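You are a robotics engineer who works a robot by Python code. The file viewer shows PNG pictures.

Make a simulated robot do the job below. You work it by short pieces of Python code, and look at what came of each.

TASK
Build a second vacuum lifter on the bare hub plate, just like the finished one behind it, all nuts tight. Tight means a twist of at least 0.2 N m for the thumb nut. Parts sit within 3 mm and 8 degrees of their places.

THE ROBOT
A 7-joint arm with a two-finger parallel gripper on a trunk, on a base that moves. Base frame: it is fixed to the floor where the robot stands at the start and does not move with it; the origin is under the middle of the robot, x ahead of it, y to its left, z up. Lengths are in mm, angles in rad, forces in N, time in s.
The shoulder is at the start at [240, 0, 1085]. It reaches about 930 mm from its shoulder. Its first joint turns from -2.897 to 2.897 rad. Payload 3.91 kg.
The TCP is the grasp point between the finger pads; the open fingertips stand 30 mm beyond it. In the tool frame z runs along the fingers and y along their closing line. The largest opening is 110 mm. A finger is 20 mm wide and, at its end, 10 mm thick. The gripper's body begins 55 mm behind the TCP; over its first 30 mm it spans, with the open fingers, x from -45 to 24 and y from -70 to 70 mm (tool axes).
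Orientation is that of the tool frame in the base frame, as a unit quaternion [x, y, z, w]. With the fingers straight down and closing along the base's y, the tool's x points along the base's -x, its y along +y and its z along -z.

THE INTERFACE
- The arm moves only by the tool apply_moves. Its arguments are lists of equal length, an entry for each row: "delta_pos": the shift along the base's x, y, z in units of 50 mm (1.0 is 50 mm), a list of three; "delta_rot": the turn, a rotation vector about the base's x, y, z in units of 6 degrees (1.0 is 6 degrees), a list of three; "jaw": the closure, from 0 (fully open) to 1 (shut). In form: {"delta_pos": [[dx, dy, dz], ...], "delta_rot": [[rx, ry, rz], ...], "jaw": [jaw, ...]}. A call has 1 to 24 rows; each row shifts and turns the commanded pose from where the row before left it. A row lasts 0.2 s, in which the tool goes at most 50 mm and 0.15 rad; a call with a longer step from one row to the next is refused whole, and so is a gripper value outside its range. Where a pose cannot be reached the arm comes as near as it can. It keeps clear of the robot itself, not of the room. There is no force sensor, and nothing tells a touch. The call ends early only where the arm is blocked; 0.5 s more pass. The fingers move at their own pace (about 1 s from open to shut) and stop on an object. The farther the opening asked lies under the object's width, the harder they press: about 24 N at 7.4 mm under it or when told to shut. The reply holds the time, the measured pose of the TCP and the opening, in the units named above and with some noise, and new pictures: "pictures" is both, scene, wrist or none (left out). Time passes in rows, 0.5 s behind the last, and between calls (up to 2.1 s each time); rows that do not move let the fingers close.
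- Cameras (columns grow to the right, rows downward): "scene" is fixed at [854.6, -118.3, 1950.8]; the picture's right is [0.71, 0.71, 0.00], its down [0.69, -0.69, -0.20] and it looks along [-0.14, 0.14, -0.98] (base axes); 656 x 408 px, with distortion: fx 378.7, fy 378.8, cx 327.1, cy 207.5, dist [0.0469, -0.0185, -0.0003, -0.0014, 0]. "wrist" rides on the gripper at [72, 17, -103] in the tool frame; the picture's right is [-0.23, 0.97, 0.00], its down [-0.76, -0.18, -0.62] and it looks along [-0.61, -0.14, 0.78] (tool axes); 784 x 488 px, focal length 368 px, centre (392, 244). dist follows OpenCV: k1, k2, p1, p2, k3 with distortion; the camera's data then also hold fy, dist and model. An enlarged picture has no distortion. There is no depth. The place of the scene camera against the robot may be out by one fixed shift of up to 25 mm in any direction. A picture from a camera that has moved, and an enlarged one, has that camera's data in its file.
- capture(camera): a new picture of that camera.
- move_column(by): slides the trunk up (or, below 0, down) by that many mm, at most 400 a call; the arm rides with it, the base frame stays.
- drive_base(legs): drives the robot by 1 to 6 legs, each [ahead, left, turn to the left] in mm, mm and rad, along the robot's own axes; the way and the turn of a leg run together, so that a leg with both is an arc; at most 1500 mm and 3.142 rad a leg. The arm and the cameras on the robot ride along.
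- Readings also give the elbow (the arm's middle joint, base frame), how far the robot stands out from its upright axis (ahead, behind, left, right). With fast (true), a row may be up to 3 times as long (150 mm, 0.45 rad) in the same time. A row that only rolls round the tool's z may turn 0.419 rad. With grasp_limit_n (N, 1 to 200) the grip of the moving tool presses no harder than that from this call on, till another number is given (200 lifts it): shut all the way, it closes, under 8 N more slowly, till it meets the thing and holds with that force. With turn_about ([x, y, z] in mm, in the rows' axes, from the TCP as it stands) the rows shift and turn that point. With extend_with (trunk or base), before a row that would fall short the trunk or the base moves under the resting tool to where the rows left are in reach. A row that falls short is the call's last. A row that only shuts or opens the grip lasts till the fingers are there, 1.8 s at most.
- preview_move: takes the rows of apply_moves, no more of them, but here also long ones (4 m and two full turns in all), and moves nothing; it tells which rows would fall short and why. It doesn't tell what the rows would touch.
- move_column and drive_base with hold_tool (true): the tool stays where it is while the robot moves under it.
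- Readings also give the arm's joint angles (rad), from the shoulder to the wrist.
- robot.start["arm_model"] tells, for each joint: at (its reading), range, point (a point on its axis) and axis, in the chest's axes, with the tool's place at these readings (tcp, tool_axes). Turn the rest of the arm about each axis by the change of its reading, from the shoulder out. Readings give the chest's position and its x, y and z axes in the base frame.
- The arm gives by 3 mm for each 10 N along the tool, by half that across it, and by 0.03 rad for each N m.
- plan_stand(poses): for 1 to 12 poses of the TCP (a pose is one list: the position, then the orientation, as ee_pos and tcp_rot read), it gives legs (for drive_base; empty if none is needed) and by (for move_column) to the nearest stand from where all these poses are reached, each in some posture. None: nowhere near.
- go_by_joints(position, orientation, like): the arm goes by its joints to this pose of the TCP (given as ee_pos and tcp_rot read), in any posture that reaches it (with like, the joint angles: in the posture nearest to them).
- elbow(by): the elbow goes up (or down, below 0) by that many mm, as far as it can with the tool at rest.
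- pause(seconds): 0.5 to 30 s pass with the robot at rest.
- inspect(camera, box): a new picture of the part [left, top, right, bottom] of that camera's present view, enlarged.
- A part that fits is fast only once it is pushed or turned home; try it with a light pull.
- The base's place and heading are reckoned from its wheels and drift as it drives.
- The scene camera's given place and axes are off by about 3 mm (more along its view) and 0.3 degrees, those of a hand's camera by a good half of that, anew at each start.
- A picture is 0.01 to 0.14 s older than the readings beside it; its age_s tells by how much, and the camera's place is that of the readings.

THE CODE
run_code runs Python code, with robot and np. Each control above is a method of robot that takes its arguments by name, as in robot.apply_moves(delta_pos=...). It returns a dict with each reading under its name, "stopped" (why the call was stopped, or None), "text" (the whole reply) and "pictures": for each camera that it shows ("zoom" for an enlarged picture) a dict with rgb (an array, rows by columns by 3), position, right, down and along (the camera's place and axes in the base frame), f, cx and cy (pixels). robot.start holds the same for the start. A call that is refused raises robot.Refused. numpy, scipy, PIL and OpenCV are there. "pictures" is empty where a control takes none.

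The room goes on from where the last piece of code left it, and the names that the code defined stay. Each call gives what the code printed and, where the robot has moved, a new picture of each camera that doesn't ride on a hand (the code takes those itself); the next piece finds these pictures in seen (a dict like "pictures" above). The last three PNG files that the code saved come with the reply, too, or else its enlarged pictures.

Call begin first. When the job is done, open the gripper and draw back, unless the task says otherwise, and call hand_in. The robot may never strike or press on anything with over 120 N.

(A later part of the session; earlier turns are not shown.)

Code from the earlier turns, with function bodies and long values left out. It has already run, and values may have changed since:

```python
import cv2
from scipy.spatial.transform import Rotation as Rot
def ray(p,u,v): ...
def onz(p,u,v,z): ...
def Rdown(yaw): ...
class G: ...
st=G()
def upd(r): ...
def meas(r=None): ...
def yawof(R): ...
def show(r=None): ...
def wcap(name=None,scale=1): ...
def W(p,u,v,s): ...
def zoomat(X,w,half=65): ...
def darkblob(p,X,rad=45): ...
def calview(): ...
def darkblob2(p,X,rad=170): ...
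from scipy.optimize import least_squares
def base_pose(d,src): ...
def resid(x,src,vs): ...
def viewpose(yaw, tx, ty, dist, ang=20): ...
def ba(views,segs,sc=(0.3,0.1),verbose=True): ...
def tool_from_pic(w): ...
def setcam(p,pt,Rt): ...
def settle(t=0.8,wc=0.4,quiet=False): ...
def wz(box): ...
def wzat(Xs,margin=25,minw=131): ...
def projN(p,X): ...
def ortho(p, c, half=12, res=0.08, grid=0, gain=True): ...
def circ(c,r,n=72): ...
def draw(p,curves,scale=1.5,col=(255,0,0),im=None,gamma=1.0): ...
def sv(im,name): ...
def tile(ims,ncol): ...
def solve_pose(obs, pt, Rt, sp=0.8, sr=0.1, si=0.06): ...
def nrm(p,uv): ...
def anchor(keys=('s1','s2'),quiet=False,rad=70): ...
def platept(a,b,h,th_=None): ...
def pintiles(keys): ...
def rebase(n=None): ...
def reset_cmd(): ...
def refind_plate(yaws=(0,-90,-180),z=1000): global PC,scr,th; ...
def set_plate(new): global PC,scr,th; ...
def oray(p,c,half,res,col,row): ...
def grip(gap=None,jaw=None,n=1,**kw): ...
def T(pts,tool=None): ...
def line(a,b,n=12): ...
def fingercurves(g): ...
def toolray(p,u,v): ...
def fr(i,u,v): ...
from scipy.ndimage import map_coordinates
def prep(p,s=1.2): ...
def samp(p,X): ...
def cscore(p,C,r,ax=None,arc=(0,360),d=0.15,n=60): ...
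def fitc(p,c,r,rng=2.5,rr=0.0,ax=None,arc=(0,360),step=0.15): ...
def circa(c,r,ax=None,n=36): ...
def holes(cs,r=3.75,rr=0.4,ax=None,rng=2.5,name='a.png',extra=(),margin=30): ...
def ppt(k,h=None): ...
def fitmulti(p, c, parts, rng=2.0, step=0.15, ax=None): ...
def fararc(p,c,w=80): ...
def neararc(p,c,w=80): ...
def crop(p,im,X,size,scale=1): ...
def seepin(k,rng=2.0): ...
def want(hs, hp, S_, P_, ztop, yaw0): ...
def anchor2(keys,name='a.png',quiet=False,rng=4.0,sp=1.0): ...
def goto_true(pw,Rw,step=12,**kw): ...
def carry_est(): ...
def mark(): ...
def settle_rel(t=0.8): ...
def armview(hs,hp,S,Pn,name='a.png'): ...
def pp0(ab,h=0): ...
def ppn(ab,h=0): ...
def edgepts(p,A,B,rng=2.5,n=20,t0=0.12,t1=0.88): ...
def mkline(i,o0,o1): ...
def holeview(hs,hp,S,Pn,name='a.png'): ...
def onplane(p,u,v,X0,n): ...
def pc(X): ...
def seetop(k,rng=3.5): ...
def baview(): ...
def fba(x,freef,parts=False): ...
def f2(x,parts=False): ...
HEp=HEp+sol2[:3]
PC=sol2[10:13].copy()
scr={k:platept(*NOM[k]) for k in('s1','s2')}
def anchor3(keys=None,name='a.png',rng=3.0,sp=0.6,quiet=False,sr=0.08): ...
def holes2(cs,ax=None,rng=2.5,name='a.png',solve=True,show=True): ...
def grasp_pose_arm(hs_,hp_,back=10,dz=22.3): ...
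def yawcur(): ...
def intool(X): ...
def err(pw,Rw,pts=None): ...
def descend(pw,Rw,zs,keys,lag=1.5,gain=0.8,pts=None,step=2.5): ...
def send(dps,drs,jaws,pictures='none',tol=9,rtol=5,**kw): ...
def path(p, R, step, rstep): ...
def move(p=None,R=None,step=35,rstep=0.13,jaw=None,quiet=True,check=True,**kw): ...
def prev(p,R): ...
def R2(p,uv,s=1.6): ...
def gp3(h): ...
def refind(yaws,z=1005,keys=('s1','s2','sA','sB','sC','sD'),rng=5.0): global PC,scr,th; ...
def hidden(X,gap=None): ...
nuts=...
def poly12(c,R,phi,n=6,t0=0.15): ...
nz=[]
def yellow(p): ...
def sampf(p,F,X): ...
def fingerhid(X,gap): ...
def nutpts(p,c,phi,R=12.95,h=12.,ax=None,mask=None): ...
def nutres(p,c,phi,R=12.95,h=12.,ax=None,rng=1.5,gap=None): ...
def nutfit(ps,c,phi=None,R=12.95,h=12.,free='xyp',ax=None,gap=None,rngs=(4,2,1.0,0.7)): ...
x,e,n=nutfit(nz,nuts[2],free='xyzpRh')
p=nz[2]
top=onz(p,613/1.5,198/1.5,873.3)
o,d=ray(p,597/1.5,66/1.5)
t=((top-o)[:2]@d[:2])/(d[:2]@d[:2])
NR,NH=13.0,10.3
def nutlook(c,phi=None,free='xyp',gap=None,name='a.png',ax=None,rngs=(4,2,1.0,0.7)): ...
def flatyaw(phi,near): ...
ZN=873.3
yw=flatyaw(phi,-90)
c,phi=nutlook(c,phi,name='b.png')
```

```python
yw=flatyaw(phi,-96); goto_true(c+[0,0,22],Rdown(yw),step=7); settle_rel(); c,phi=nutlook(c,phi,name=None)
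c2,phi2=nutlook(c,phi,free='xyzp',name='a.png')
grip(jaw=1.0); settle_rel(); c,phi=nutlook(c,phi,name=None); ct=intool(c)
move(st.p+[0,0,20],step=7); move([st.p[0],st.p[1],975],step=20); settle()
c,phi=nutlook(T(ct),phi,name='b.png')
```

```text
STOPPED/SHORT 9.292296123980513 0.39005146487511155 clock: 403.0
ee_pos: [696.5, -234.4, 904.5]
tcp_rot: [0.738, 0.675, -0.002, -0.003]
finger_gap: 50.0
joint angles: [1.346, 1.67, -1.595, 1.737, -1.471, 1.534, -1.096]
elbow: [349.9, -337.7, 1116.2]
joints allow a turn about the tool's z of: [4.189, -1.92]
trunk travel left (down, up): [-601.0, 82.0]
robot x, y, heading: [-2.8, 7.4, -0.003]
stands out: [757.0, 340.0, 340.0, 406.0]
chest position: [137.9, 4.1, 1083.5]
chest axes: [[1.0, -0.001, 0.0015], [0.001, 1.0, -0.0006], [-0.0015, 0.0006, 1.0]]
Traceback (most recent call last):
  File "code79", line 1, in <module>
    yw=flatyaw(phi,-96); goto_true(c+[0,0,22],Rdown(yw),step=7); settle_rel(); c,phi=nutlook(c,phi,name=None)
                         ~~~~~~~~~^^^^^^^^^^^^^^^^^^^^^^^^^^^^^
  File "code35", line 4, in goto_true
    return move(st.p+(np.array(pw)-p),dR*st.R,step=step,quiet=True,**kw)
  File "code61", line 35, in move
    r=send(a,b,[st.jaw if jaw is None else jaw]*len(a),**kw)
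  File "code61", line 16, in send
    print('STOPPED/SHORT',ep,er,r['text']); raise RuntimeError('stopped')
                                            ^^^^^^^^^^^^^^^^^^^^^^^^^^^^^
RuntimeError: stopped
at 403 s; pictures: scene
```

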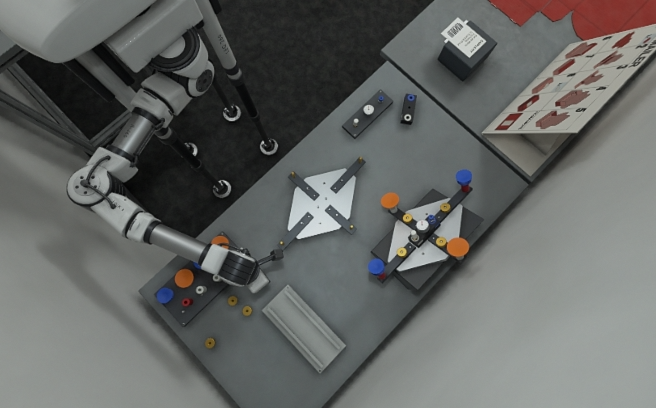

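```python
sv(wcap()['rgb'],'c.png')
move(st.p+[0,0,30],step=10); settle()
yw=flatyaw(phi,-5); move(st.p,yw); settle(); grip(44); settle()
c,phi=nutlook(c,phi,name='a.png'); mark(); sv(st.w['rgb'],'b.png')
```

```text
settled cmd [ 695.99 -235.61  925.3 ] yaw -95.30 read-cmd [ 0.2   0.36 -0.02] [0.15 0.05 0.37] gap 50.4 q [1.351, 1.7, -1.56, 1.731, -1.436, 1.559, -1.105]
settled cmd [ 695.99 -235.61  925.3 ] yaw -5.14 read-cmd [-0.27  0.78  0.98] [0.16 0.29 0.38] gap 50.4 q [1.347, 1.656, -1.524, 1.733, -1.475, 1.607, -2.67]
gap 44.4 t 408.9
settled cmd [ 695.99 -235.61  925.3 ] yaw -5.14 read-cmd [-0.27  0.82  0.98] [0.16 0.29 0.38] gap 44.4 q [1.347, 1.656, -1.524, 1.733, -1.475, 1.607, -2.67]
  nut [ 695.49 -235.01  873.3     9.06] rms 0.14 n 72 tool [ 0.18 -0.   52.59]
at 410 s; pictures: scene, c.png, a.png, b.png
```

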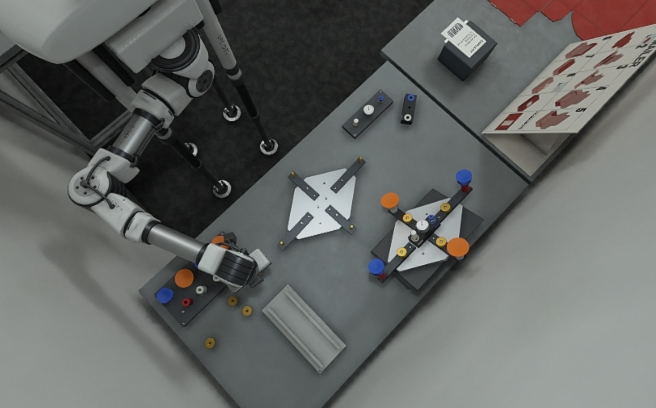

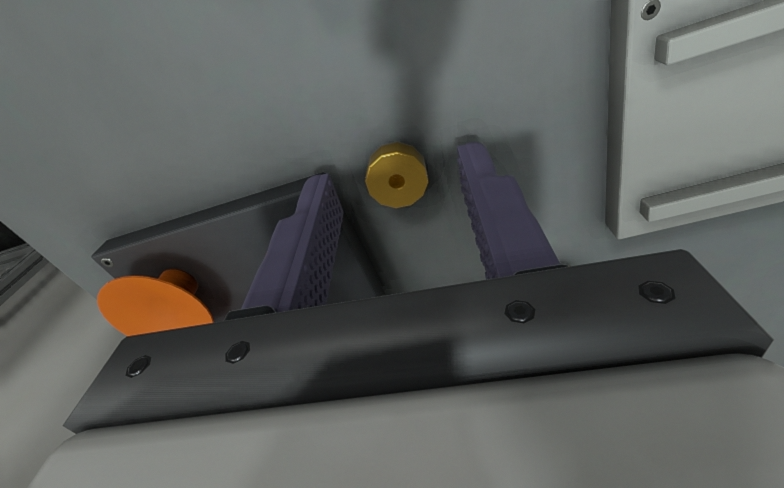

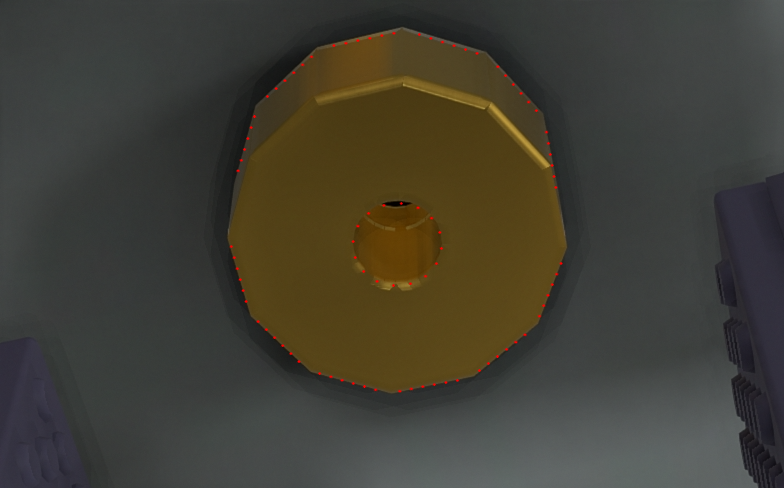

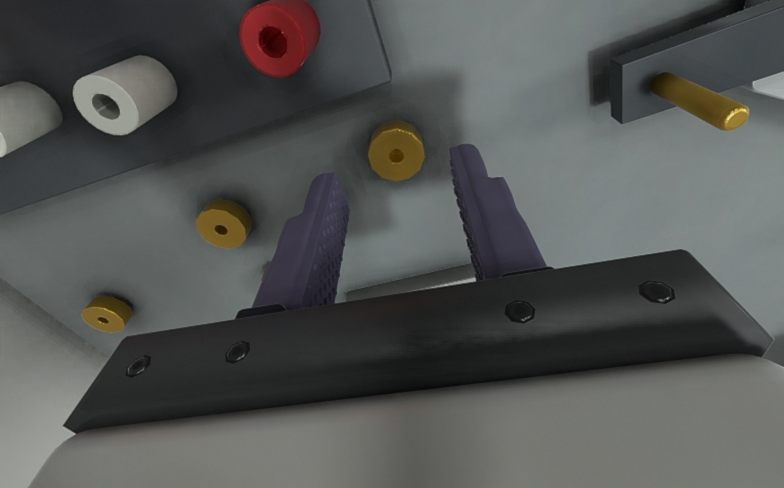

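```python
goto_true(c+[0,0,30],Rdown(flatyaw(phi,-5)),step=8); settle(); c,phi=nutlook(c,phi,name=None)
goto_true(c+[0,0,22],Rdown(flatyaw(phi,-5)),step=4); settle(); c,phi=nutlook(c,phi,name=None)
c2,phi2=nutlook(c,phi,free='xyzp',name='a.png')
grip(jaw=1.0); settle(); c,phi=nutlook(c,phi,name=None); ct=intool(c)
move(st.p+[0,0,20],step=7); move([st.p[0],st.p[1],975],step=20); settle()
c,phi=nutlook(T(ct),phi,name='b.png')
```

```text
settled cmd [ 695.65 -235.5   902.71] yaw -6.17 read-cmd [-1.78  0.71  1.56] [0.06 0.24 0.54] gap 44.4 q [1.354, 1.63, -1.557, 1.749, -1.51, 1.576, -2.649]
  nut [ 695.94 -235.07  873.3    10.49] rms 0.16 n 72 tool [-1.33  0.18 30.35]
settled cmd [ 697.01 -235.5   894.36] yaw -4.84 read-cmd [0.58 0.39 0.06] [0.02 0.24 0.4 ] gap 44.4 q [1.347, 1.618, -1.571, 1.738, -1.524, 1.564, -2.674]
  nut [ 695.75 -234.53  873.3     9.78] rms 0.15 n 64 tool [ 1.66  0.61 21.1 ]
  nut [ 695.09 -234.35  874.38   10.73] rms 0.11 n 67 tool [ 2.33  0.74 20.02]
gap 23.3 t 414.5
settled cmd [ 697.01 -235.5   894.36] yaw -4.84 read-cmd [0.53 0.37 0.16] [0.01 0.18 0.35] gap 23.3 q [1.347, 1.62, -1.571, 1.738, -1.524, 1.564, -2.674]
  nut [ 695.85 -235.34  873.3    15.52] rms 0.17 n 39 tool [ 1.48 -0.17 21.16]
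settled cmd [ 697.01 -235.5   975.  ] yaw -4.84 read-cmd [1.25 2.36 1.02] [0.04 0.23 0.43] gap 23.3 q [1.337, 1.723, -1.456, 1.703, -1.405, 1.663, -2.683]
  nut [ 696.24 -234.1   954.45   17.99] rms 0.04 n 37 tool [ 1.51 -0.14 21.16]
at 418 s; pictures: scene, a.png, b.png
```

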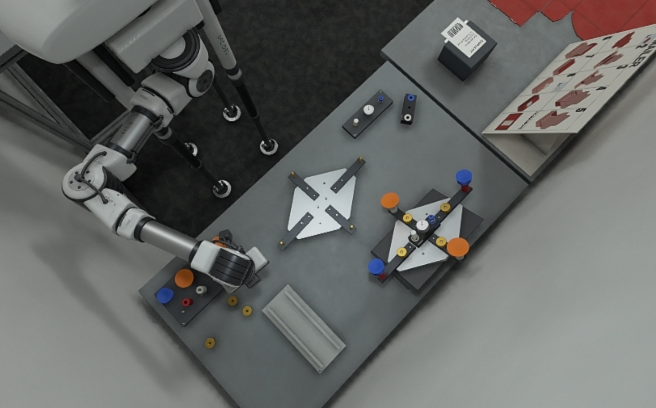

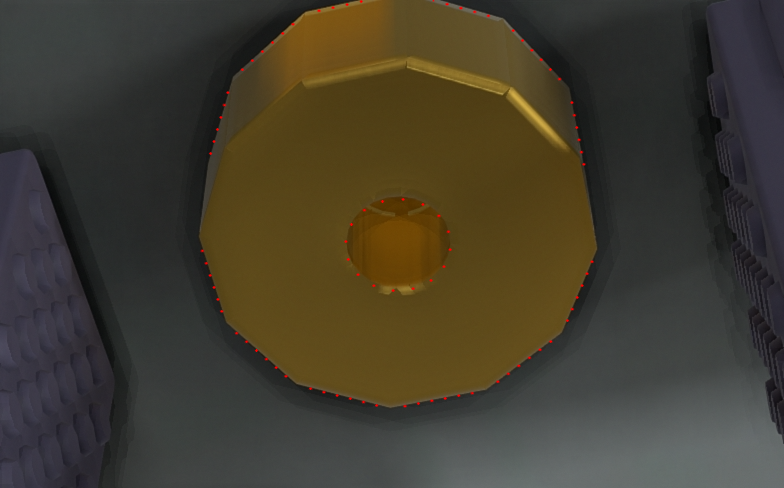

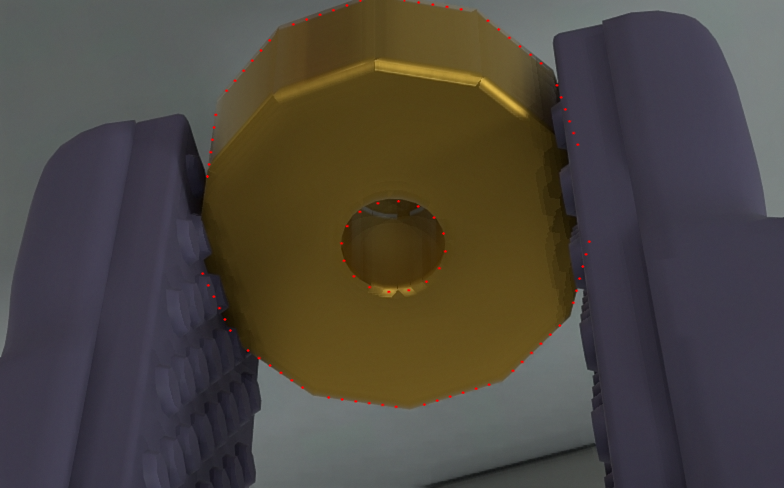

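```python
ALLK=['s1','s2','sA','sB','sC','sD']
def vis(keys=ALLK,excl=()):
    return [k for k in keys if k not in excl and not hidden(scr[k] if k in scr else ppt(k))]
nh=np.array([1.8,-0.1,20.7]); NHT=11.0
def nutpose(k,clear,yaw):
    R=Rdown(yaw); return ppt(k)+[0,0,clear+NHT]-R.apply(nh),R
pw,Rw=nutpose('sD',3,25)
move([pw[0],pw[1],985],25,step=25); move(pw+[0,0,8],25,step=15); settle()
ks=vis(excl=['sD']); print(ks); anchor3(ks,name='a.png'); sv(st.w['rgb'],'b.png')
```

```text
settled cmd [689.64 -48.56 939.51] yaw 25.00 read-cmd [ 0.95  1.8  -0.78] [ 0.01 -0.12  0.52] gap 23.3 q [1.098, 1.684, -1.489, 1.962, -1.436, 1.602, -2.717]
['s1', 'sA', 'sB']
   s1 off [ 0.57 -0.08  0.  ] score 1.66
   sA off [0.65 0.06 0.  ] score 1.44
   sB off [ 0.25 -0.04  0.  ] score 1.41
  anchored [-0.25  0.33 -0.33  0.01  0.06  0.08] res {'s1': 0.05, 'sA': 0.02, 'sB': 0.22}  true-cmd [ 0.32  1.41 -0.8 ] [ 0.02 -0.01  0.39]
at 423 s; pictures: scene, a.png, b.png
```

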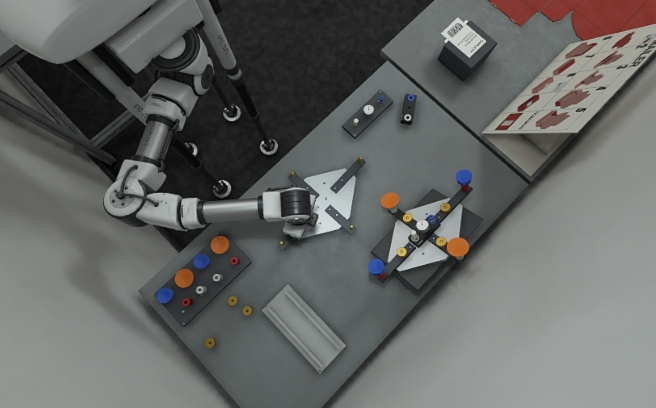

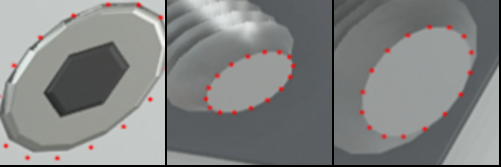

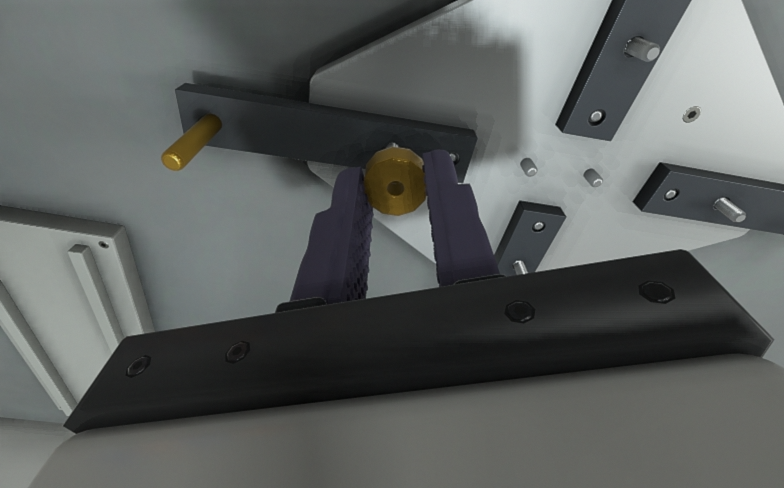

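```python
Rw=Rdown(25.4); pw=ppt('sD')+[0,0,NHT]-Rw.apply(nh); z0=pw[2]; print(z0)
ok=descend(pw,Rw,[z0+6,z0+3,z0+1,z0-1,z0-3],ks,gain=0.5,lag=1.4)
print(st.p,st.est[0])
c,phi=nutlook(T(nh),(18+30.2)%30,name='a.png',rngs=(2,1,0.7))
```

```text
928.5125200597531
  anchored [ 0.16 -0.12 -0.26  0.02  0.05  0.04] res {'s1': 0.05, 'sA': 0.03, 'sB': 0.3}  true-cmd [ 0.48  0.66 -0.25] [ 0.06 -0.01  0.35]
  ERR tcp [ 0.32 -0.05  0.55] rot [ 0.06 -0.01 -0.05] 
  anchored [ 0.    0.18 -0.15  0.02  0.05  0.03] res {'s1': 0.05, 'sA': 0.03, 'sB': 0.35}  true-cmd [ 0.68  0.47 -0.53] [0.04 0.01 0.35]
  ERR tcp [ 0.36 -0.21 -0.28] rot [ 0.04  0.01 -0.05] 
   sA hidden
  anchored [0.55 0.75 0.   0.08 0.06 0.19] res {'s1': 0.07, 'sB': 0.13}  true-cmd [ 0.84  1.07 -0.86] [ 0.07 -0.    0.5 ]
  ERR tcp [ 0.34  0.49 -0.32] rot [ 0.07 -0.    0.1 ] 
   sA hidden
  anchored [-0.1   0.74 -0.13  0.08  0.07  0.21] res {'s1': 0.07, 'sB': 0.14}  true-cmd [ 0.64  1.04 -0.05] [ 0.08 -0.01  0.49]
  ERR tcp [-0.03  0.22  0.81] rot [ 0.08 -0.01  0.09] 
   sA hidden
  anchored [ 0.47  0.4  -0.1   0.1   0.06  0.22] res {'s1': 0.07, 'sB': 0.15}  true-cmd [ 0.2   0.49 -0.11] [ 0.09 -0.05  0.53]
  ERR tcp [-0.45 -0.45 -0.06] rot [ 0.09 -0.05  0.13] 
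[688.98 -49.48 925.56] [689.18 -48.99 925.46]
  nut [687.69 -49.76 904.75  17.87] rms 0.05 n 39 tool [ 1.71 -0.07 20.7 ]
at 429 s; pictures: scene, a.png
```

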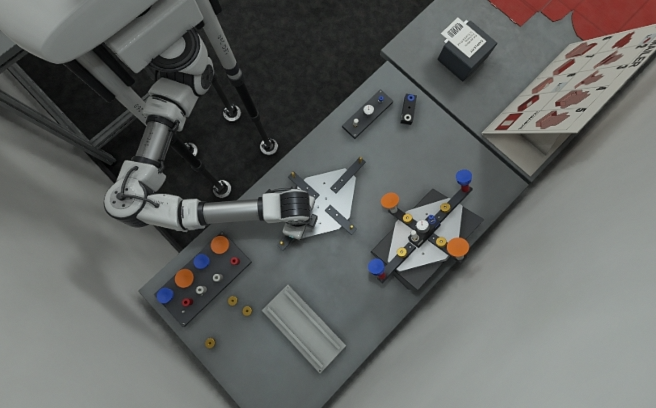

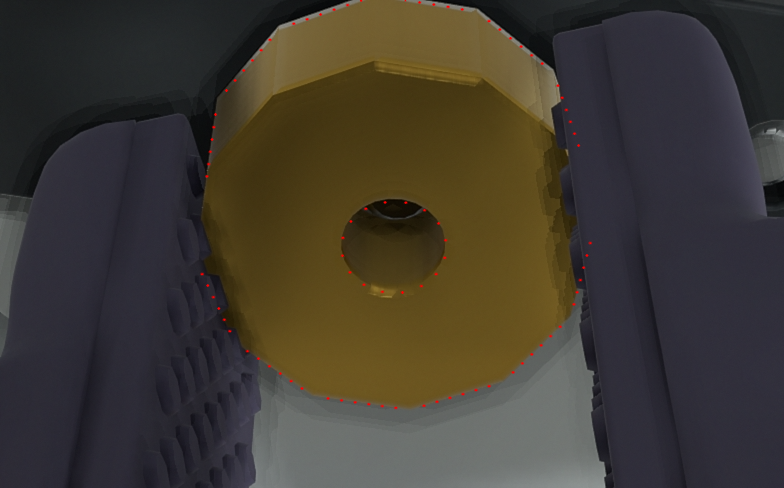

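```python
ok=descend(pw,Rw,[z0-4.5,z0-6,z0-7.5,z0-9,z0-10.5],['s1','sB'],gain=0.4,lag=1.0)
print(st.p,st.est[0],st.est[0][2]-z0)
c,phi=nutlook(T(nh),(18+30.2)%30,name='a.png',rngs=(2,1,0.7))
```

```text
anchored [ 0.17  0.34 -0.48  0.08  0.07  0.23] res {'s1': 0.08, 'sB': 0.15}  true-cmd [ 0.17  0.62 -0.23] [ 0.14 -0.05  0.51]
  ERR tcp [-0.3  -0.14 -0.12] rot [ 0.15 -0.05  0.11] 
  anchored [-0.48  0.28 -0.65  0.08  0.08  0.26] res {'s1': 0.08, 'sB': 0.16}  true-cmd [ 0.29  0.7  -0.16] [0.08 0.   0.55]
  ERR tcp [-0.07 -0.    0.06] rot [0.08 0.   0.15] 
  anchored [-0.49  0.39 -0.25  0.1   0.07  0.24] res {'s1': 0.08, 'sB': 0.15}  true-cmd [0.28 0.85 1.14] [ 0.09 -0.01  0.53]
  ERR tcp [-0.07  0.15  1.3 ] rot [ 0.09 -0.01  0.13] 
HELD UP
[689.28 -49.25 921.18] [689.56 -48.39 922.32] -6.196109623124016
  nut [688.05 -49.16 901.61  17.75] rms 0.07 n 39 tool [ 1.71 -0.07 20.7 ]
at 432 s; pictures: scene, a.png
```

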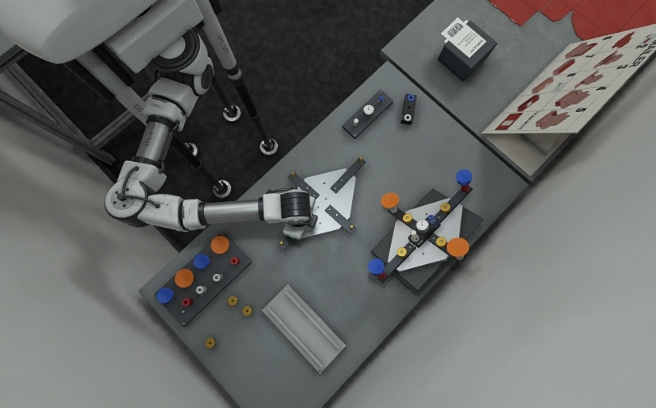

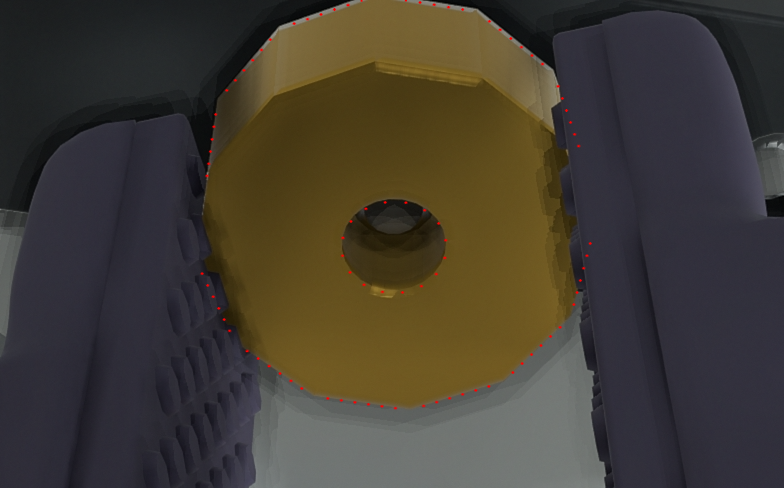

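```python
def spin(dyaw,off,dz=0,rstep=0.14,**kw):
    # turn about the vertical axis through tool point off
    n=int(np.ceil(abs(np.radians(dyaw))/rstep)); w=np.array([0,0,np.radians(dyaw)/n])
    o=st.R.apply([off[0],off[1],0]); dps=[]
    for k in range(n):
        a=Rot.from_rotvec(w*k).apply(o); b=Rot.from_rotvec(w*(k+1)).apply(o); dps.append(a-b+[0,0,dz/n])
    return send(dps,[w]*n,[st.jaw]*n,**kw)
def nutstat(k,name=None,phi=None):
    settle(0.6,quiet=True); ks=vis(excl=[k])
    if ks: anchor3(ks,name=None,quiet=True,rng=4,sp=0.7)
    c,phi=nutlook(T(nh),phi,name=name,rngs=(2,1.5,1,0.7))
    print('  yaw %.1f'%st.yawu,'tcp z',round(st.est[0][2],2),'cmd z',round(st.p[2],2),'nut-stud',c-ppt(k),'bottom gap %.2f'%(c[2]-NHT-PC[2]-10),'phi in hand %.1f'%((phi-yawof(st.est[1]))%30),'yaw lag %.2f'%np.degrees((st.est[1]*st.R.inv()).as_rotvec()[2]),'gap',st.last['finger_gap'],'q7',st.last['joint angles'][6])
    return c,phi
ims=[]
for d in (-110,-90,-85):
    spin(d,nh,dz=d/360*1.0); nutstat('sD'); ims.append(cv2.resize(st.nim,None,fx=.6,fy=.6))
sv(tile(ims,3),'a.png')
```

```text
anchored [-0.09 -0.11  0.01 -0.    0.   -0.  ] res {'s2': 0.0}  true-cmd [0.32 0.75 1.12] [-0.1  -0.05 -0.02]
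  nut [688.09 -49.56 901.28  27.8 ] rms 0.03 n 38 tool [ 1.62 -0.06 20.7 ]
  yaw -85.0 tcp z 921.99 cmd z 920.87 nut-stud [ 0.04 -0.15  4.47] bottom gap 6.47 phi in hand 22.8 yaw lag -0.02 gap 23.3 q7 -0.799
  anchored [-0.1   0.17  1.01 -0.03 -0.   -0.04] res {'s1': 0.01, 's2': 0.05, 'sA': 0.02, 'sC': 0.13}  true-cmd [0.25 0.63 1.72] [-0.06  0.03  0.02]
  nut [687.85 -49.54 901.64  27.7 ] rms 0.08 n 38 tool [ 1.71 -0.05 20.7 ]
  yaw -175.0 tcp z 922.34 cmd z 920.62 nut-stud [-0.21 -0.13  4.83] bottom gap 6.83 phi in hand 22.7 yaw lag 0.02 gap 23.3 q7 0.756
  nut [687.81 -49.65 900.88   3.02] rms 0.04 n 39 tool [ 1.62 -0.08 20.7 ]
  yaw -260.0 tcp z 921.58 cmd z 920.39 nut-stud [-0.24 -0.24  4.06] bottom gap 6.06 phi in hand 22.7 yaw lag 0.30 gap 23.3 q7 2.215
at 442 s; pictures: scene, a.png
```

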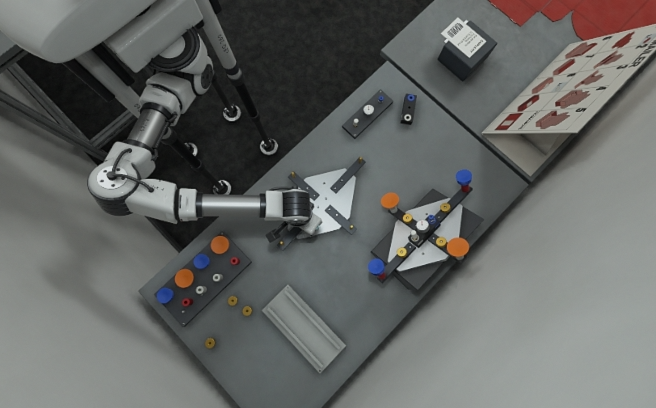

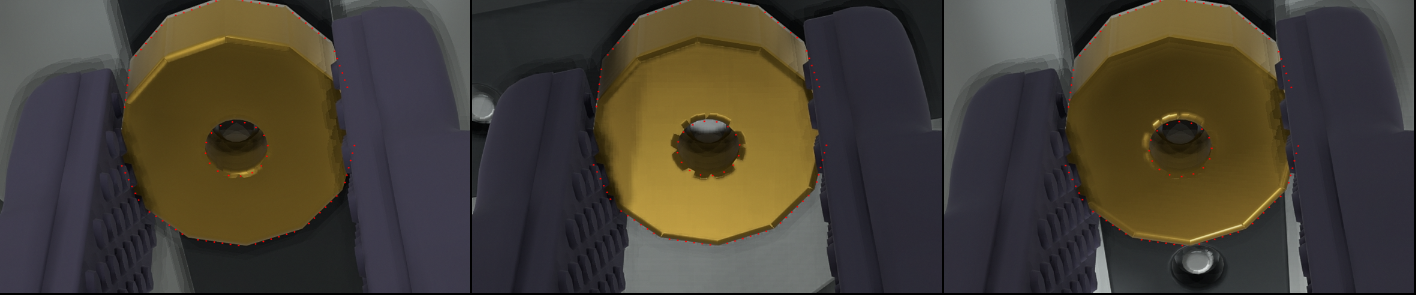

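```python
spin(-35,nh,dz=-0.1); nutstat('sD')
print(st.last['text'])
grip(40); 
def roll(dyaw,dz=0,rstep=0.4,**kw):
    n=int(np.ceil(abs(np.radians(dyaw))/rstep)); w=st.R.apply([0,0,-1.])*np.radians(dyaw)/n
    return send([np.array([0,0,dz/n])]*n,[w]*n,[st.jaw]*n,**kw)
move(ppt('sD')+[-0.3,-0.7,25.5],st.yawu)
roll(25-st.yawu); settle(); anchor3(['s1','sB','sA'],name=None)
c,phi=nutlook(ppt('sD')+[0,0,4.5],None,name='a.png'); c2,_=nutlook(c,phi,free='xyzp',name=None); print(c-ppt('sD'),c2-ppt('sD'))
p=wzat(c); im=ortho(p,c,6,0.02,grid=1); sv(im,'b.png')
```

```text
anchored [ 0.27  0.32  0.18  0.   -0.02  0.02] res {'s2': 0.01, 'sB': 0.01}  true-cmd [0.3  0.66 1.53] [-0.1  -0.07  0.07]
  nut [688.04 -49.32 901.11  27.36] rms 0.06 n 40 tool [ 1.66 -0.06 20.7 ]
  yaw -295.0 tcp z 921.81 cmd z 920.29 nut-stud [-0.01  0.09  4.3 ] bottom gap 6.30 phi in hand 22.3 yaw lag 0.07 gap 23.3 q7 2.819
clock: 444.0
ee_pos: [688.5, -48.1, 922.6]
tcp_rot: [-0.538, 0.843, -0.001, 0.0]
finger_gap: 23.3
joint angles: [1.086, 1.957, -1.724, 1.974, -1.265, 1.29, 2.819]
elbow: [424.7, -277.6, 1217.6]
trunk travel left (down, up): [-601.0, 82.0]
robot x, y, heading: [-2.7, 7.3, -0.003]
stands out: [752.0, 340.0, 340.0, 359.0]
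chest position: [137.6, 2.7, 1087.1]
chest axes: [[1.0, -0.0011, 0.0001], [0.0011, 1.0, 0.0003], [-0.0001, -0.0003, 1.0]]
gap 40.3 t 444.7
settled cmd [687.75 -50.11 922.31] yaw 25.00 read-cmd [0.86 0.16 1.31] [0.16 0.02 0.31] gap 40.3 q [1.105, 1.63, -1.496, 1.972, -1.485, 1.614, -2.716]
   s1 off [ 0.25 -1.58  0.  ] score 1.55
   sB off [-0.06 -1.08  0.  ] score 1.35
   sA hidden
  anchored [0.28 0.77 0.47 0.15 0.08 0.25] res {'s1': 0.09, 'sB': 0.17}  true-cmd [0.8  0.86 1.26] [0.25 0.1  0.44]
  nut [687.79 -49.32 901.31  27.26] rms 0.10 n 72 tool [ 0.72  0.16 22.26]
  nut [688.2  -49.23 900.58  27.3 ] rms 0.07 n 72 tool [ 0.32  0.06 22.99]
[-0.26  0.09  4.5 ] [0.14 0.18 3.77]
at 449 s; pictures: scene, a.png, b.png
```

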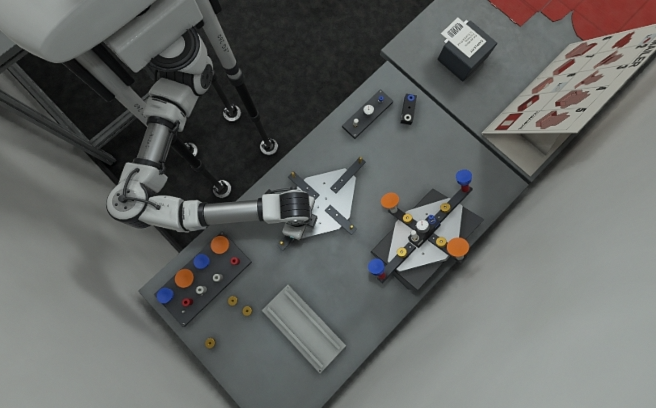

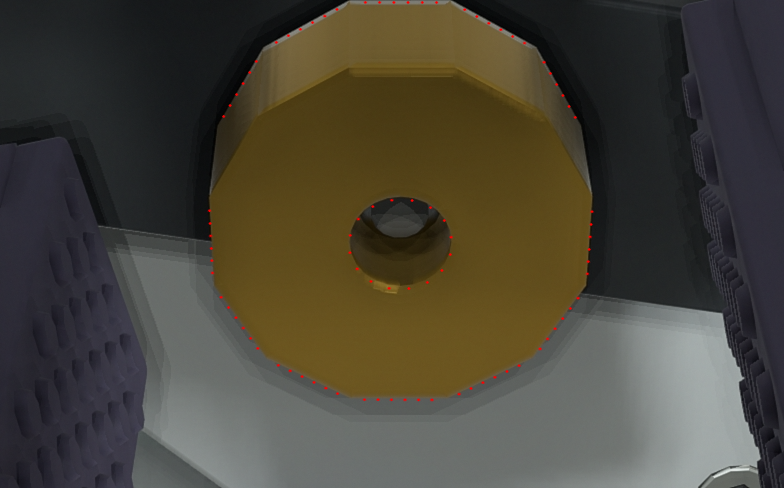

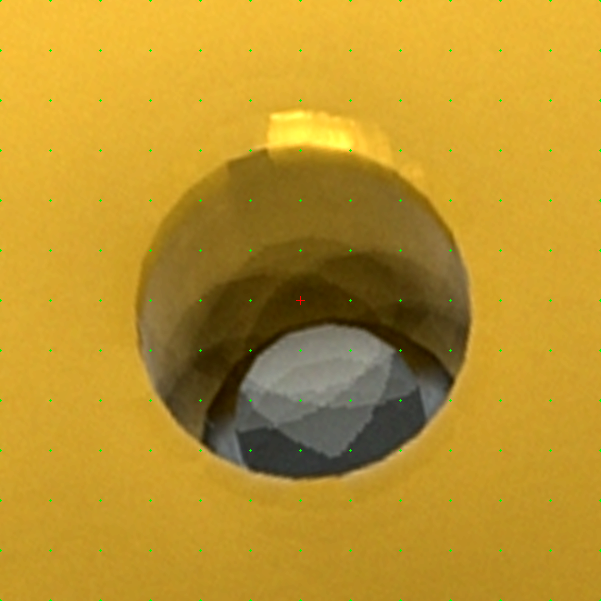

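```python
def studdepth(k,ztop,name=None):
    # nut top above the stud top, from the stud's place in the bore
    X=ppt(k); c0=np.array([X[0],X[1],ztop]); p=wzat(c0+[0,0,-2])
    x,e,n=nutfit([p],c0,None,NR,NH,'xyp',gap=st.last['finger_gap'],rngs=(2.5,1.5,1,0.7)); c=x[:3]
    ds=np.arange(-3,6,0.1); C_=c-ds[:,None]*np.array([0,0,1.])
    s=cscore(p,C_,2.0,None,fararc(p,c,75))+0.0
    guess=ztop-X[2]; s=s-0.03*np.abs(ds-guess); d=ds[s.argmax()]
    im=draw(p,[circa(c-[0,0,d],2.0,n=14),nutpts(p,c,x[3],NR,NH)[0]],1.0,gamma=0.7)
    st.sim=crop(p,im,c,220)
    return d,c,x[3]
def stroke(k,ztop,ang=320,y0=None):
    X=ppt(k)
    move(np.array([X[0],X[1],ztop+22])-st.toff,st.yawu)
    grip(jaw=1.0); roll(-ang,dz=-ang/360.)
    r=upd(robot.pause(seconds=0.5)); pm,Rm=meas(r); lag=np.degrees((Rm*st.R.inv()).as_rotvec()[2])
    print('  end of stroke: yaw %.0f lag %.2f dz %.2f gap %.1f q7 %.2f'%(st.yawu,lag,pm[2]-st.p[2],r['finger_gap'],r['joint angles'][6]))
    grip(38); roll(ang); settle(0.6,quiet=True)
    d,c,phi=studdepth(k,ztop-ang/360.)
    print('  nut top above stud top %.2f'%d,'phi %.1f'%phi,'read-cmd',st.dp,'nut-stud',c-X)
    return d
st.toff=np.array([0.5,0.7,0.7]); ims=[]
d,c,phi=studdepth('sD',ppt('sD')[2]+4.2); print(d); ims.append(st.sim)
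zt=ppt('sD')[2]+4.0
for i in range(4):
    d=stroke('sD',zt); zt-=320/360; ims.append(st.sim)
sv(tile(ims,5),'a.png')
```

```text
4.400000000000007
gap 23.2 t 450.6
  end of stroke: yaw -295 lag -0.00 dz 0.48 gap 23.1 q7 2.82
gap 38.2 t 455.1
  nut top above stud top 3.60 phi 12.3 read-cmd [0.13 1.4  0.49] nut-stud [ 0.03 -0.47  3.11]
gap 23.4 t 460.0
  end of stroke: yaw -295 lag 0.09 dz -0.03 gap 23.3 q7 2.82
gap 38.5 t 464.6
  nut top above stud top 2.70 phi 27.9 read-cmd [1.42 1.29 0.53] nut-stud [ 0.43 -0.37  2.22]
gap 23.4 t 469.5
  end of stroke: yaw -295 lag -0.00 dz -0.55 gap 23.3 q7 2.83
gap 38.2 t 474.0
  nut top above stud top 1.80 phi 13.2 read-cmd [ 0.33  0.81 -0.4 ] nut-stud [-0.1  -0.45  1.33]
gap 23.5 t 478.9
  end of stroke: yaw -295 lag 0.50 dz -1.56 gap 24.5 q7 2.83
gap 38.3 t 483.3
  nut top above stud top 1.10 phi 6.4 read-cmd [ 0.99  0.9  -1.18] nut-stud [ 0.42 -0.76  0.44]
at 487 s; pictures: scene, a.png
```

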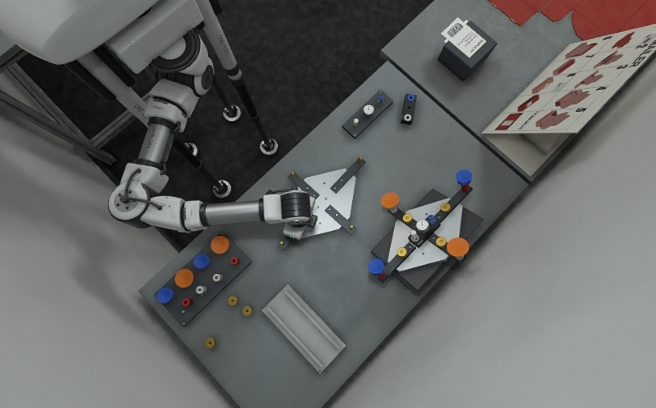

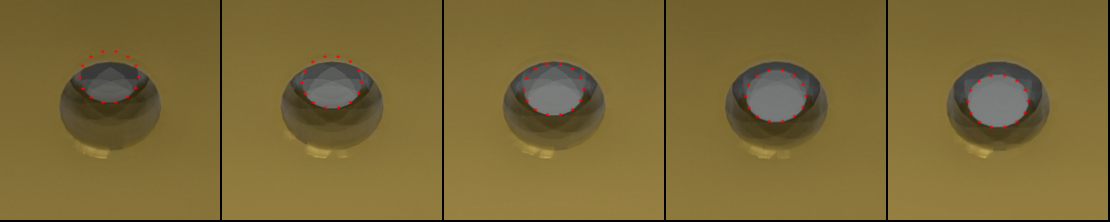

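```python
def yawlag():
    settle(0.6,quiet=True); return st.dr[2]
def torque_test(k,ztop,phi,steps=(2,2,3,3,5,5),y0=0):
    X=ppt(k); yw=flatyaw(phi,y0)
    move(np.array([X[0],X[1],ztop+22])-st.toff,yw); l0=yawlag(); print('  free lag %.2f'%l0)
    grip(jaw=1.0); l1=yawlag(); c0=np.array([X[0],X[1],ztop])
    x,e,n=nutfit([wzat(c0)],c0,phi,NR,NH,'xyp',gap=st.last['finger_gap'],rngs=(2,1.5,1,0.7)); print('  gripped lag %.2f phi %.1f'%(l1,x[3]))
    tot=0
    for s_ in steps:
        roll(-s_); tot+=s_; l=yawlag()
        x,e,n=nutfit([wzat(c0)],c0,x[3],NR,NH,'xyp',gap=st.last['finger_gap'],rngs=(2,1.5,1,0.7))
        print('  turned %d lag %.2f (%.2f Nm) phi %.1f rms %.2f gap %.1f'%(tot,l,np.radians(l-l0)/0.03,x[3],e,st.last['finger_gap']))
    return x[3]
phi=torque_test('sD',ppt('sD')[2]+1.0,6.4)
```

```text
free lag 0.16
gap 23.8 t 489.8
  gripped lag 0.03 phi 6.6
  turned 2 lag 0.12 (-0.02 Nm) phi 6.2 rms 0.09 gap 23.8
  turned 4 lag 0.20 (0.02 Nm) phi 7.1 rms 0.06 gap 23.3
  turned 7 lag 0.67 (0.30 Nm) phi 6.9 rms 0.06 gap 23.5
  turned 10 lag 0.43 (0.16 Nm) phi 6.5 rms 0.07 gap 23.4
  turned 15 lag 0.55 (0.23 Nm) phi 5.7 rms 0.05 gap 24.2
  turned 20 lag 0.49 (0.19 Nm) phi 5.2 rms 0.06 gap 24.3
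at 497 s; pictures: scene, 1229_zoom.png, 1233_zoom.png, 1237_zoom.png
```

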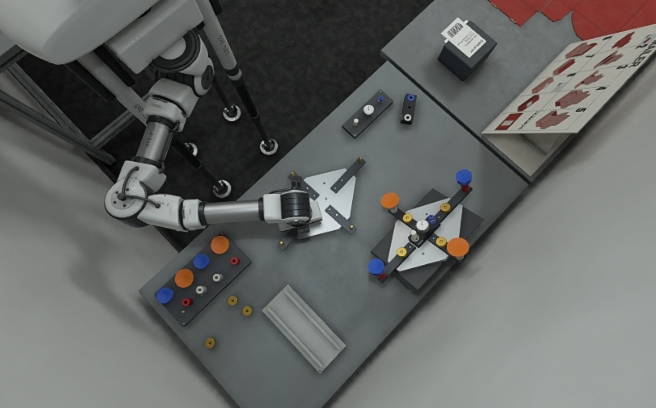

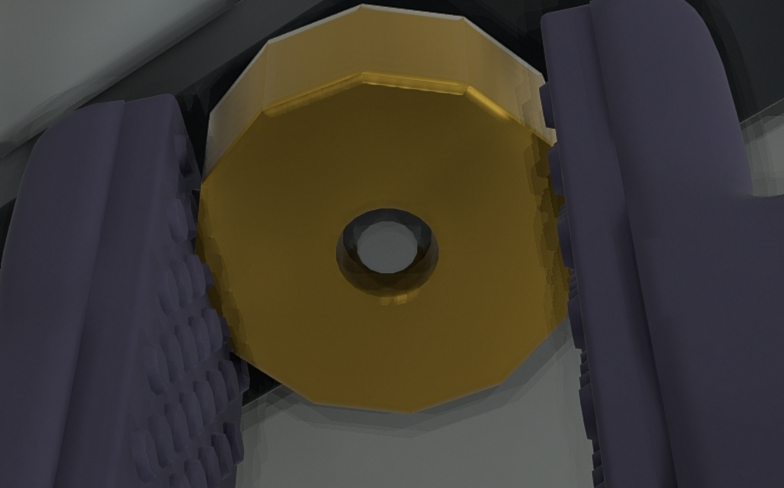

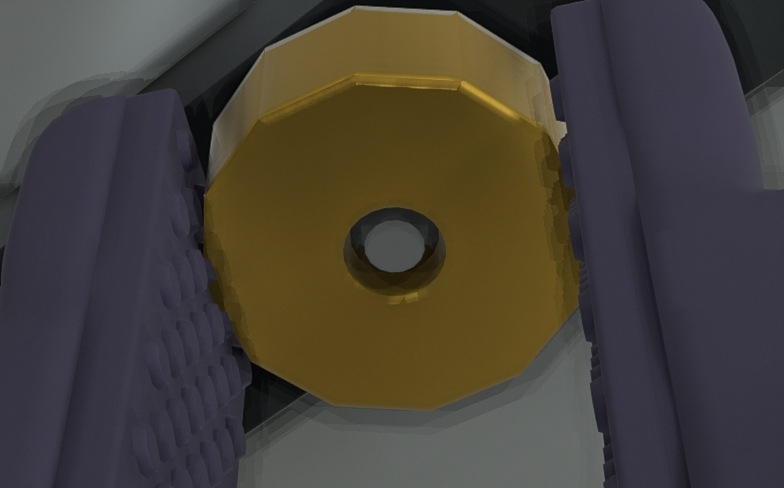

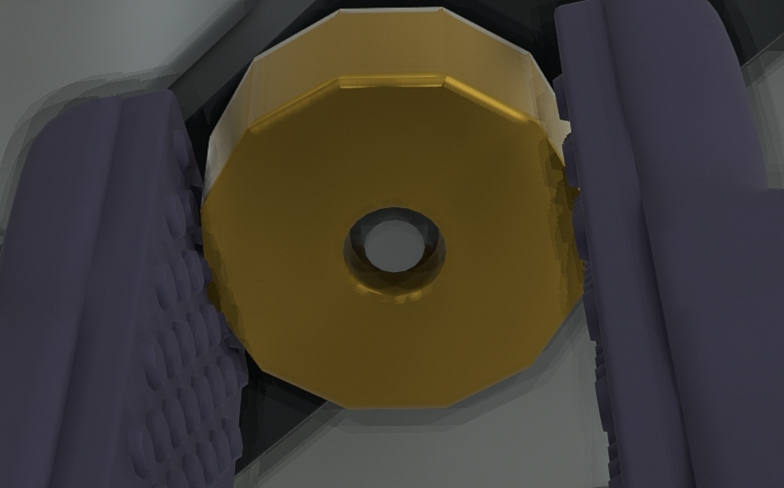

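```python
def phi_now(k,ztop,phi):
    X=ppt(k); c0=np.array([X[0],X[1],ztop])
    x,e,n=nutfit([wzat(c0+[0,0,-3])],c0,phi,NR,NH,'xyzp',gap=st.last['finger_gap'],rngs=(2,1.5,1,0.7,0.7)); return x,e
ztD=ppt('sD')[2]+1.0
move(st.p,-60)
def lagvis(keys,t=0.5):
    settle(t,quiet=True); rd=st.dr[2]; anchor3(keys,name=None,quiet=True,sr=0.15); return np.degrees((st.est[1]*st.R.inv()).as_rotvec()[2]),rd
move(st.p,-150); print(vis(excl=['sD']))
res=[]
for i in range(8):
    roll(-4); a,b=lagvis(['s1','s2','sA','sC']); x,e=phi_now('sD',ztD,phi); phi=x[3]
    res.append((st.yawu,a,b,phi,st.last['finger_gap']))
grip(38); a,b=lagvis(['s1','s2','sA','sC']); x,e=phi_now('sD',ztD,phi); res.append((st.yawu,a,b,x[3],st.last['finger_gap']))
print(np.array(res)); print(x[:3]-ppt('sD'))
```

```text
['s2', 'sC']
   sA hidden
   sC hidden
  anchored [-0.06  0.66 -0.26 -0.02 -0.02  0.17] res {'s1': 0.01, 's2': 0.01}  true-cmd [ 0.67  0.73 -1.29] [-0.07 -0.06  0.55]
   sA hidden
   sC hidden
  anchored [-0.75  0.18 -0.2  -0.06 -0.    0.07] res {'s1': 0.0, 's2': 0.01}  true-cmd [ 0.27  0.52 -1.19] [-0.11 -0.04  0.43]
   sA hidden
  anchored [-0.58  0.62  0.16 -0.19 -0.03  0.14] res {'s1': 0.02, 's2': 0.04, 'sC': 0.07}  true-cmd [ 0.33  0.66 -0.86] [-0.24 -0.07  0.52]
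   sA hidden
  anchored [-0.66 -0.03  0.06 -0.27 -0.04  0.13] res {'s1': 0.03, 's2': 0.05, 'sC': 0.1}  true-cmd [ 0.18  0.59 -0.77] [-0.32 -0.07  0.4 ]
   sA hidden
  anchored [-0.98 -0.    0.17 -0.27 -0.06  0.14] res {'s1': 0.03, 's2': 0.05, 'sC': 0.08}  true-cmd [-0.28  0.57 -0.78] [-0.42 -0.13  0.56]
  anchored [-0.78  0.26  0.1  -0.16 -0.08  0.09] res {'s1': 0.02, 's2': 0.05, 'sA': 0.05, 'sC': 0.11}  true-cmd [-0.27  0.56 -0.93] [-0.36 -0.16  0.53]
  anchored [-0.82  0.24  0.02 -0.2  -0.11  0.13] res {'s1': 0.02, 's2': 0.05, 'sA': 0.05, 'sC': 0.12}  true-cmd [-0.27  0.57 -1.01] [-0.29 -0.13  0.54]
  anchored [-0.24  0.29 -0.01 -0.11 -0.08  0.11] res {'s1': 0.02, 's2': 0.03, 'sA': 0.05, 'sC': 0.08}  true-cmd [-0.22  0.57 -0.98] [-0.25 -0.12  0.43]
gap 38.0 t 510.9
  anchored [-0.24  0.27 -0.02 -0.11 -0.08  0.1 ] res {'s1': 0.02, 's2': 0.03, 'sA': 0.06, 'sC': 0.08}  true-cmd [-0.21  0.55 -0.99] [-0.25 -0.13  0.43]
[[-154.      0.55    0.64    3.32   23.2 ]
 [-158.      0.43    0.59    1.89   23.3 ]
 [-162.      0.52    0.62    1.1    23.9 ]
 [-166.      0.4     0.44    0.53   24.1 ]
 [-170.      0.56    0.71    0.14   24.5 ]
 [-174.      0.53    0.73    0.21   24.8 ]
 [-178.      0.54    0.68    0.1    25.  ]
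 [-182.      0.43    0.54    0.17   25.  ]
 [-182.      0.43    0.54   -0.01   38.  ]]
[-0.39 -0.13  1.04]
at 511 s; pictures: scene, 1305_zoom.png, 1306_zoom.png, 1307_zoom.png
```

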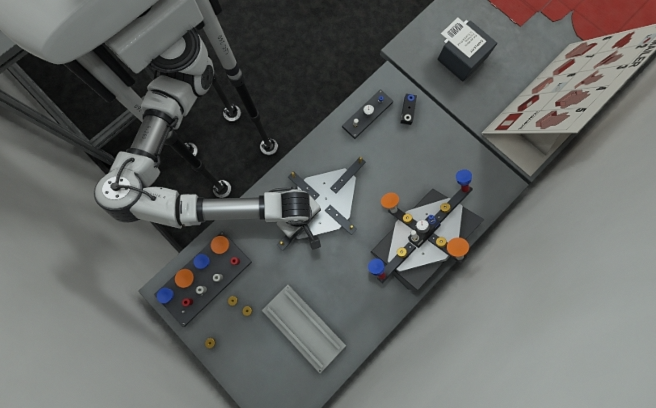

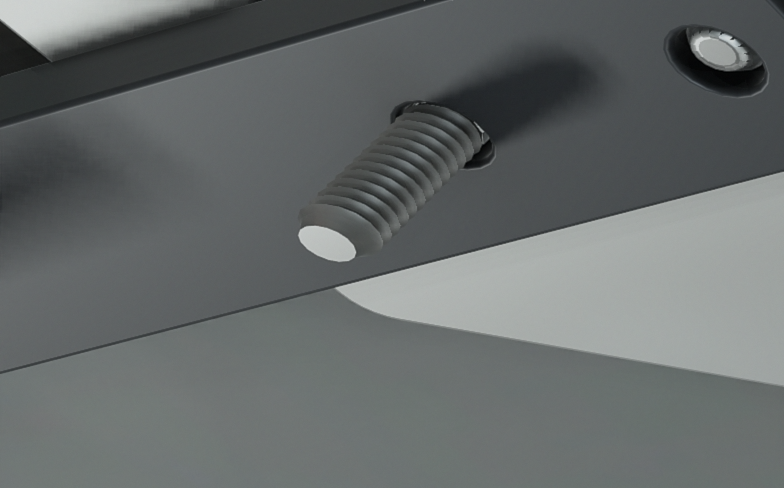

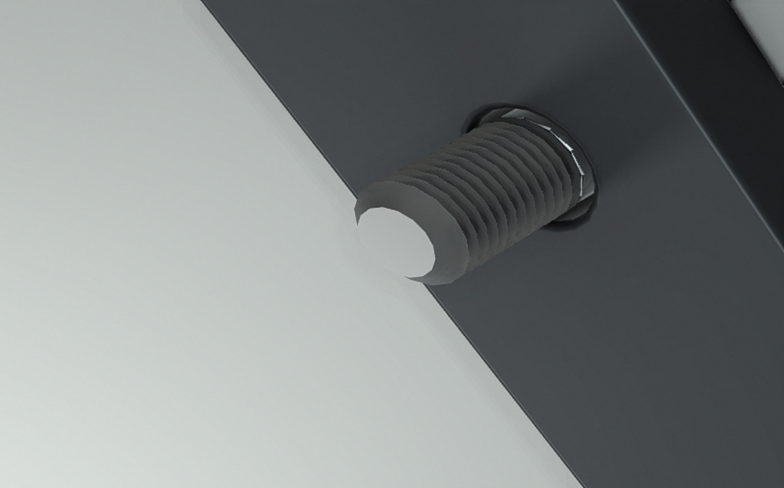

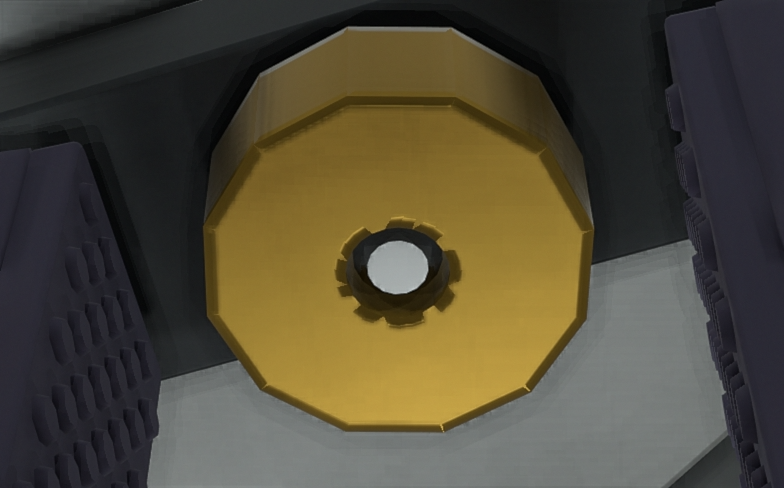

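```python
import io,contextlib
def silent(f,*a,**k):
    with contextlib.redirect_stdout(io.StringIO()): return f(*a,**k)
def lv(keys=('s1','s2','sA','sC')):
    a,b=silent(lagvis,list(keys)); return a,b
def rec(tag):
    r=st.last; pm,Rm=meas(r); l0=np.degrees((Rm*st.R.inv()).as_rotvec()[2])
    a,b=lv(); x,e=phi_now('sD',ztD,st.phi); st.phi=x[3]
    print('%-8s yaw %.1f reply-lag %.2f vis %.2f read %.2f phi %.2f gap %.1f q7 %.3f'%(tag,st.yawu,l0,a,b,x[3],st.last['finger_gap'],st.last['joint angles'][6]))
st.phi=0.0
move(st.p,-150); rec('free')
for i in range(3): roll(-3); rec('free')
silent(grip,jaw=1.0); rec('grip')
for s_ in (1,1,1,1,1.5,1.5): roll(-s_); rec('turn')
silent(grip,38); rec('open')
roll(-1); rec('free'); roll(-2); rec('free')
```

```text
free     yaw -150.0 reply-lag 0.60 vis 0.37 read 0.46 phi -0.15 gap 38.0 q7 0.326
free     yaw -153.0 reply-lag 0.43 vis 0.19 read 0.45 phi -0.36 gap 38.0 q7 0.379
free     yaw -156.0 reply-lag 0.49 vis 0.24 read 0.42 phi -0.22 gap 38.0 q7 0.429
free     yaw -159.0 reply-lag 0.43 vis 0.26 read 0.39 phi 0.02 gap 38.0 q7 0.482
grip     yaw -159.0 reply-lag 0.32 vis 0.22 read 0.36 phi -0.53 gap 23.3 q7 0.482
turn     yaw -160.0 reply-lag 0.98 vis 0.60 read 0.78 phi -0.89 gap 23.3 q7 0.494
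turn     yaw -161.0 reply-lag 1.15 vis 0.69 read 0.78 phi -1.40 gap 23.3 q7 0.508
turn     yaw -162.0 reply-lag 1.00 vis 0.49 read 0.55 phi -2.50 gap 23.3 q7 0.531
turn     yaw -163.0 reply-lag 1.19 vis 0.79 read 0.91 phi -2.69 gap 23.3 q7 0.545
turn     yaw -164.5 reply-lag 1.18 vis 0.63 read 0.73 phi -3.37 gap 23.6 q7 0.569
turn     yaw -166.0 reply-lag 1.17 vis 0.77 read 0.84 phi -4.09 gap 23.9 q7 0.595
open     yaw -166.0 reply-lag 0.48 vis 0.18 read 0.34 phi -3.94 gap 38.6 q7 0.606
free     yaw -167.0 reply-lag 0.44 vis 0.19 read 0.32 phi -3.87 gap 38.6 q7 0.623
free     yaw -169.0 reply-lag 0.48 vis 0.19 read 0.34 phi -4.04 gap 38.6 q7 0.658
at 526 s; pictures: scene, 1398_zoom.png, 1399_zoom.png, 1400_zoom.png
```

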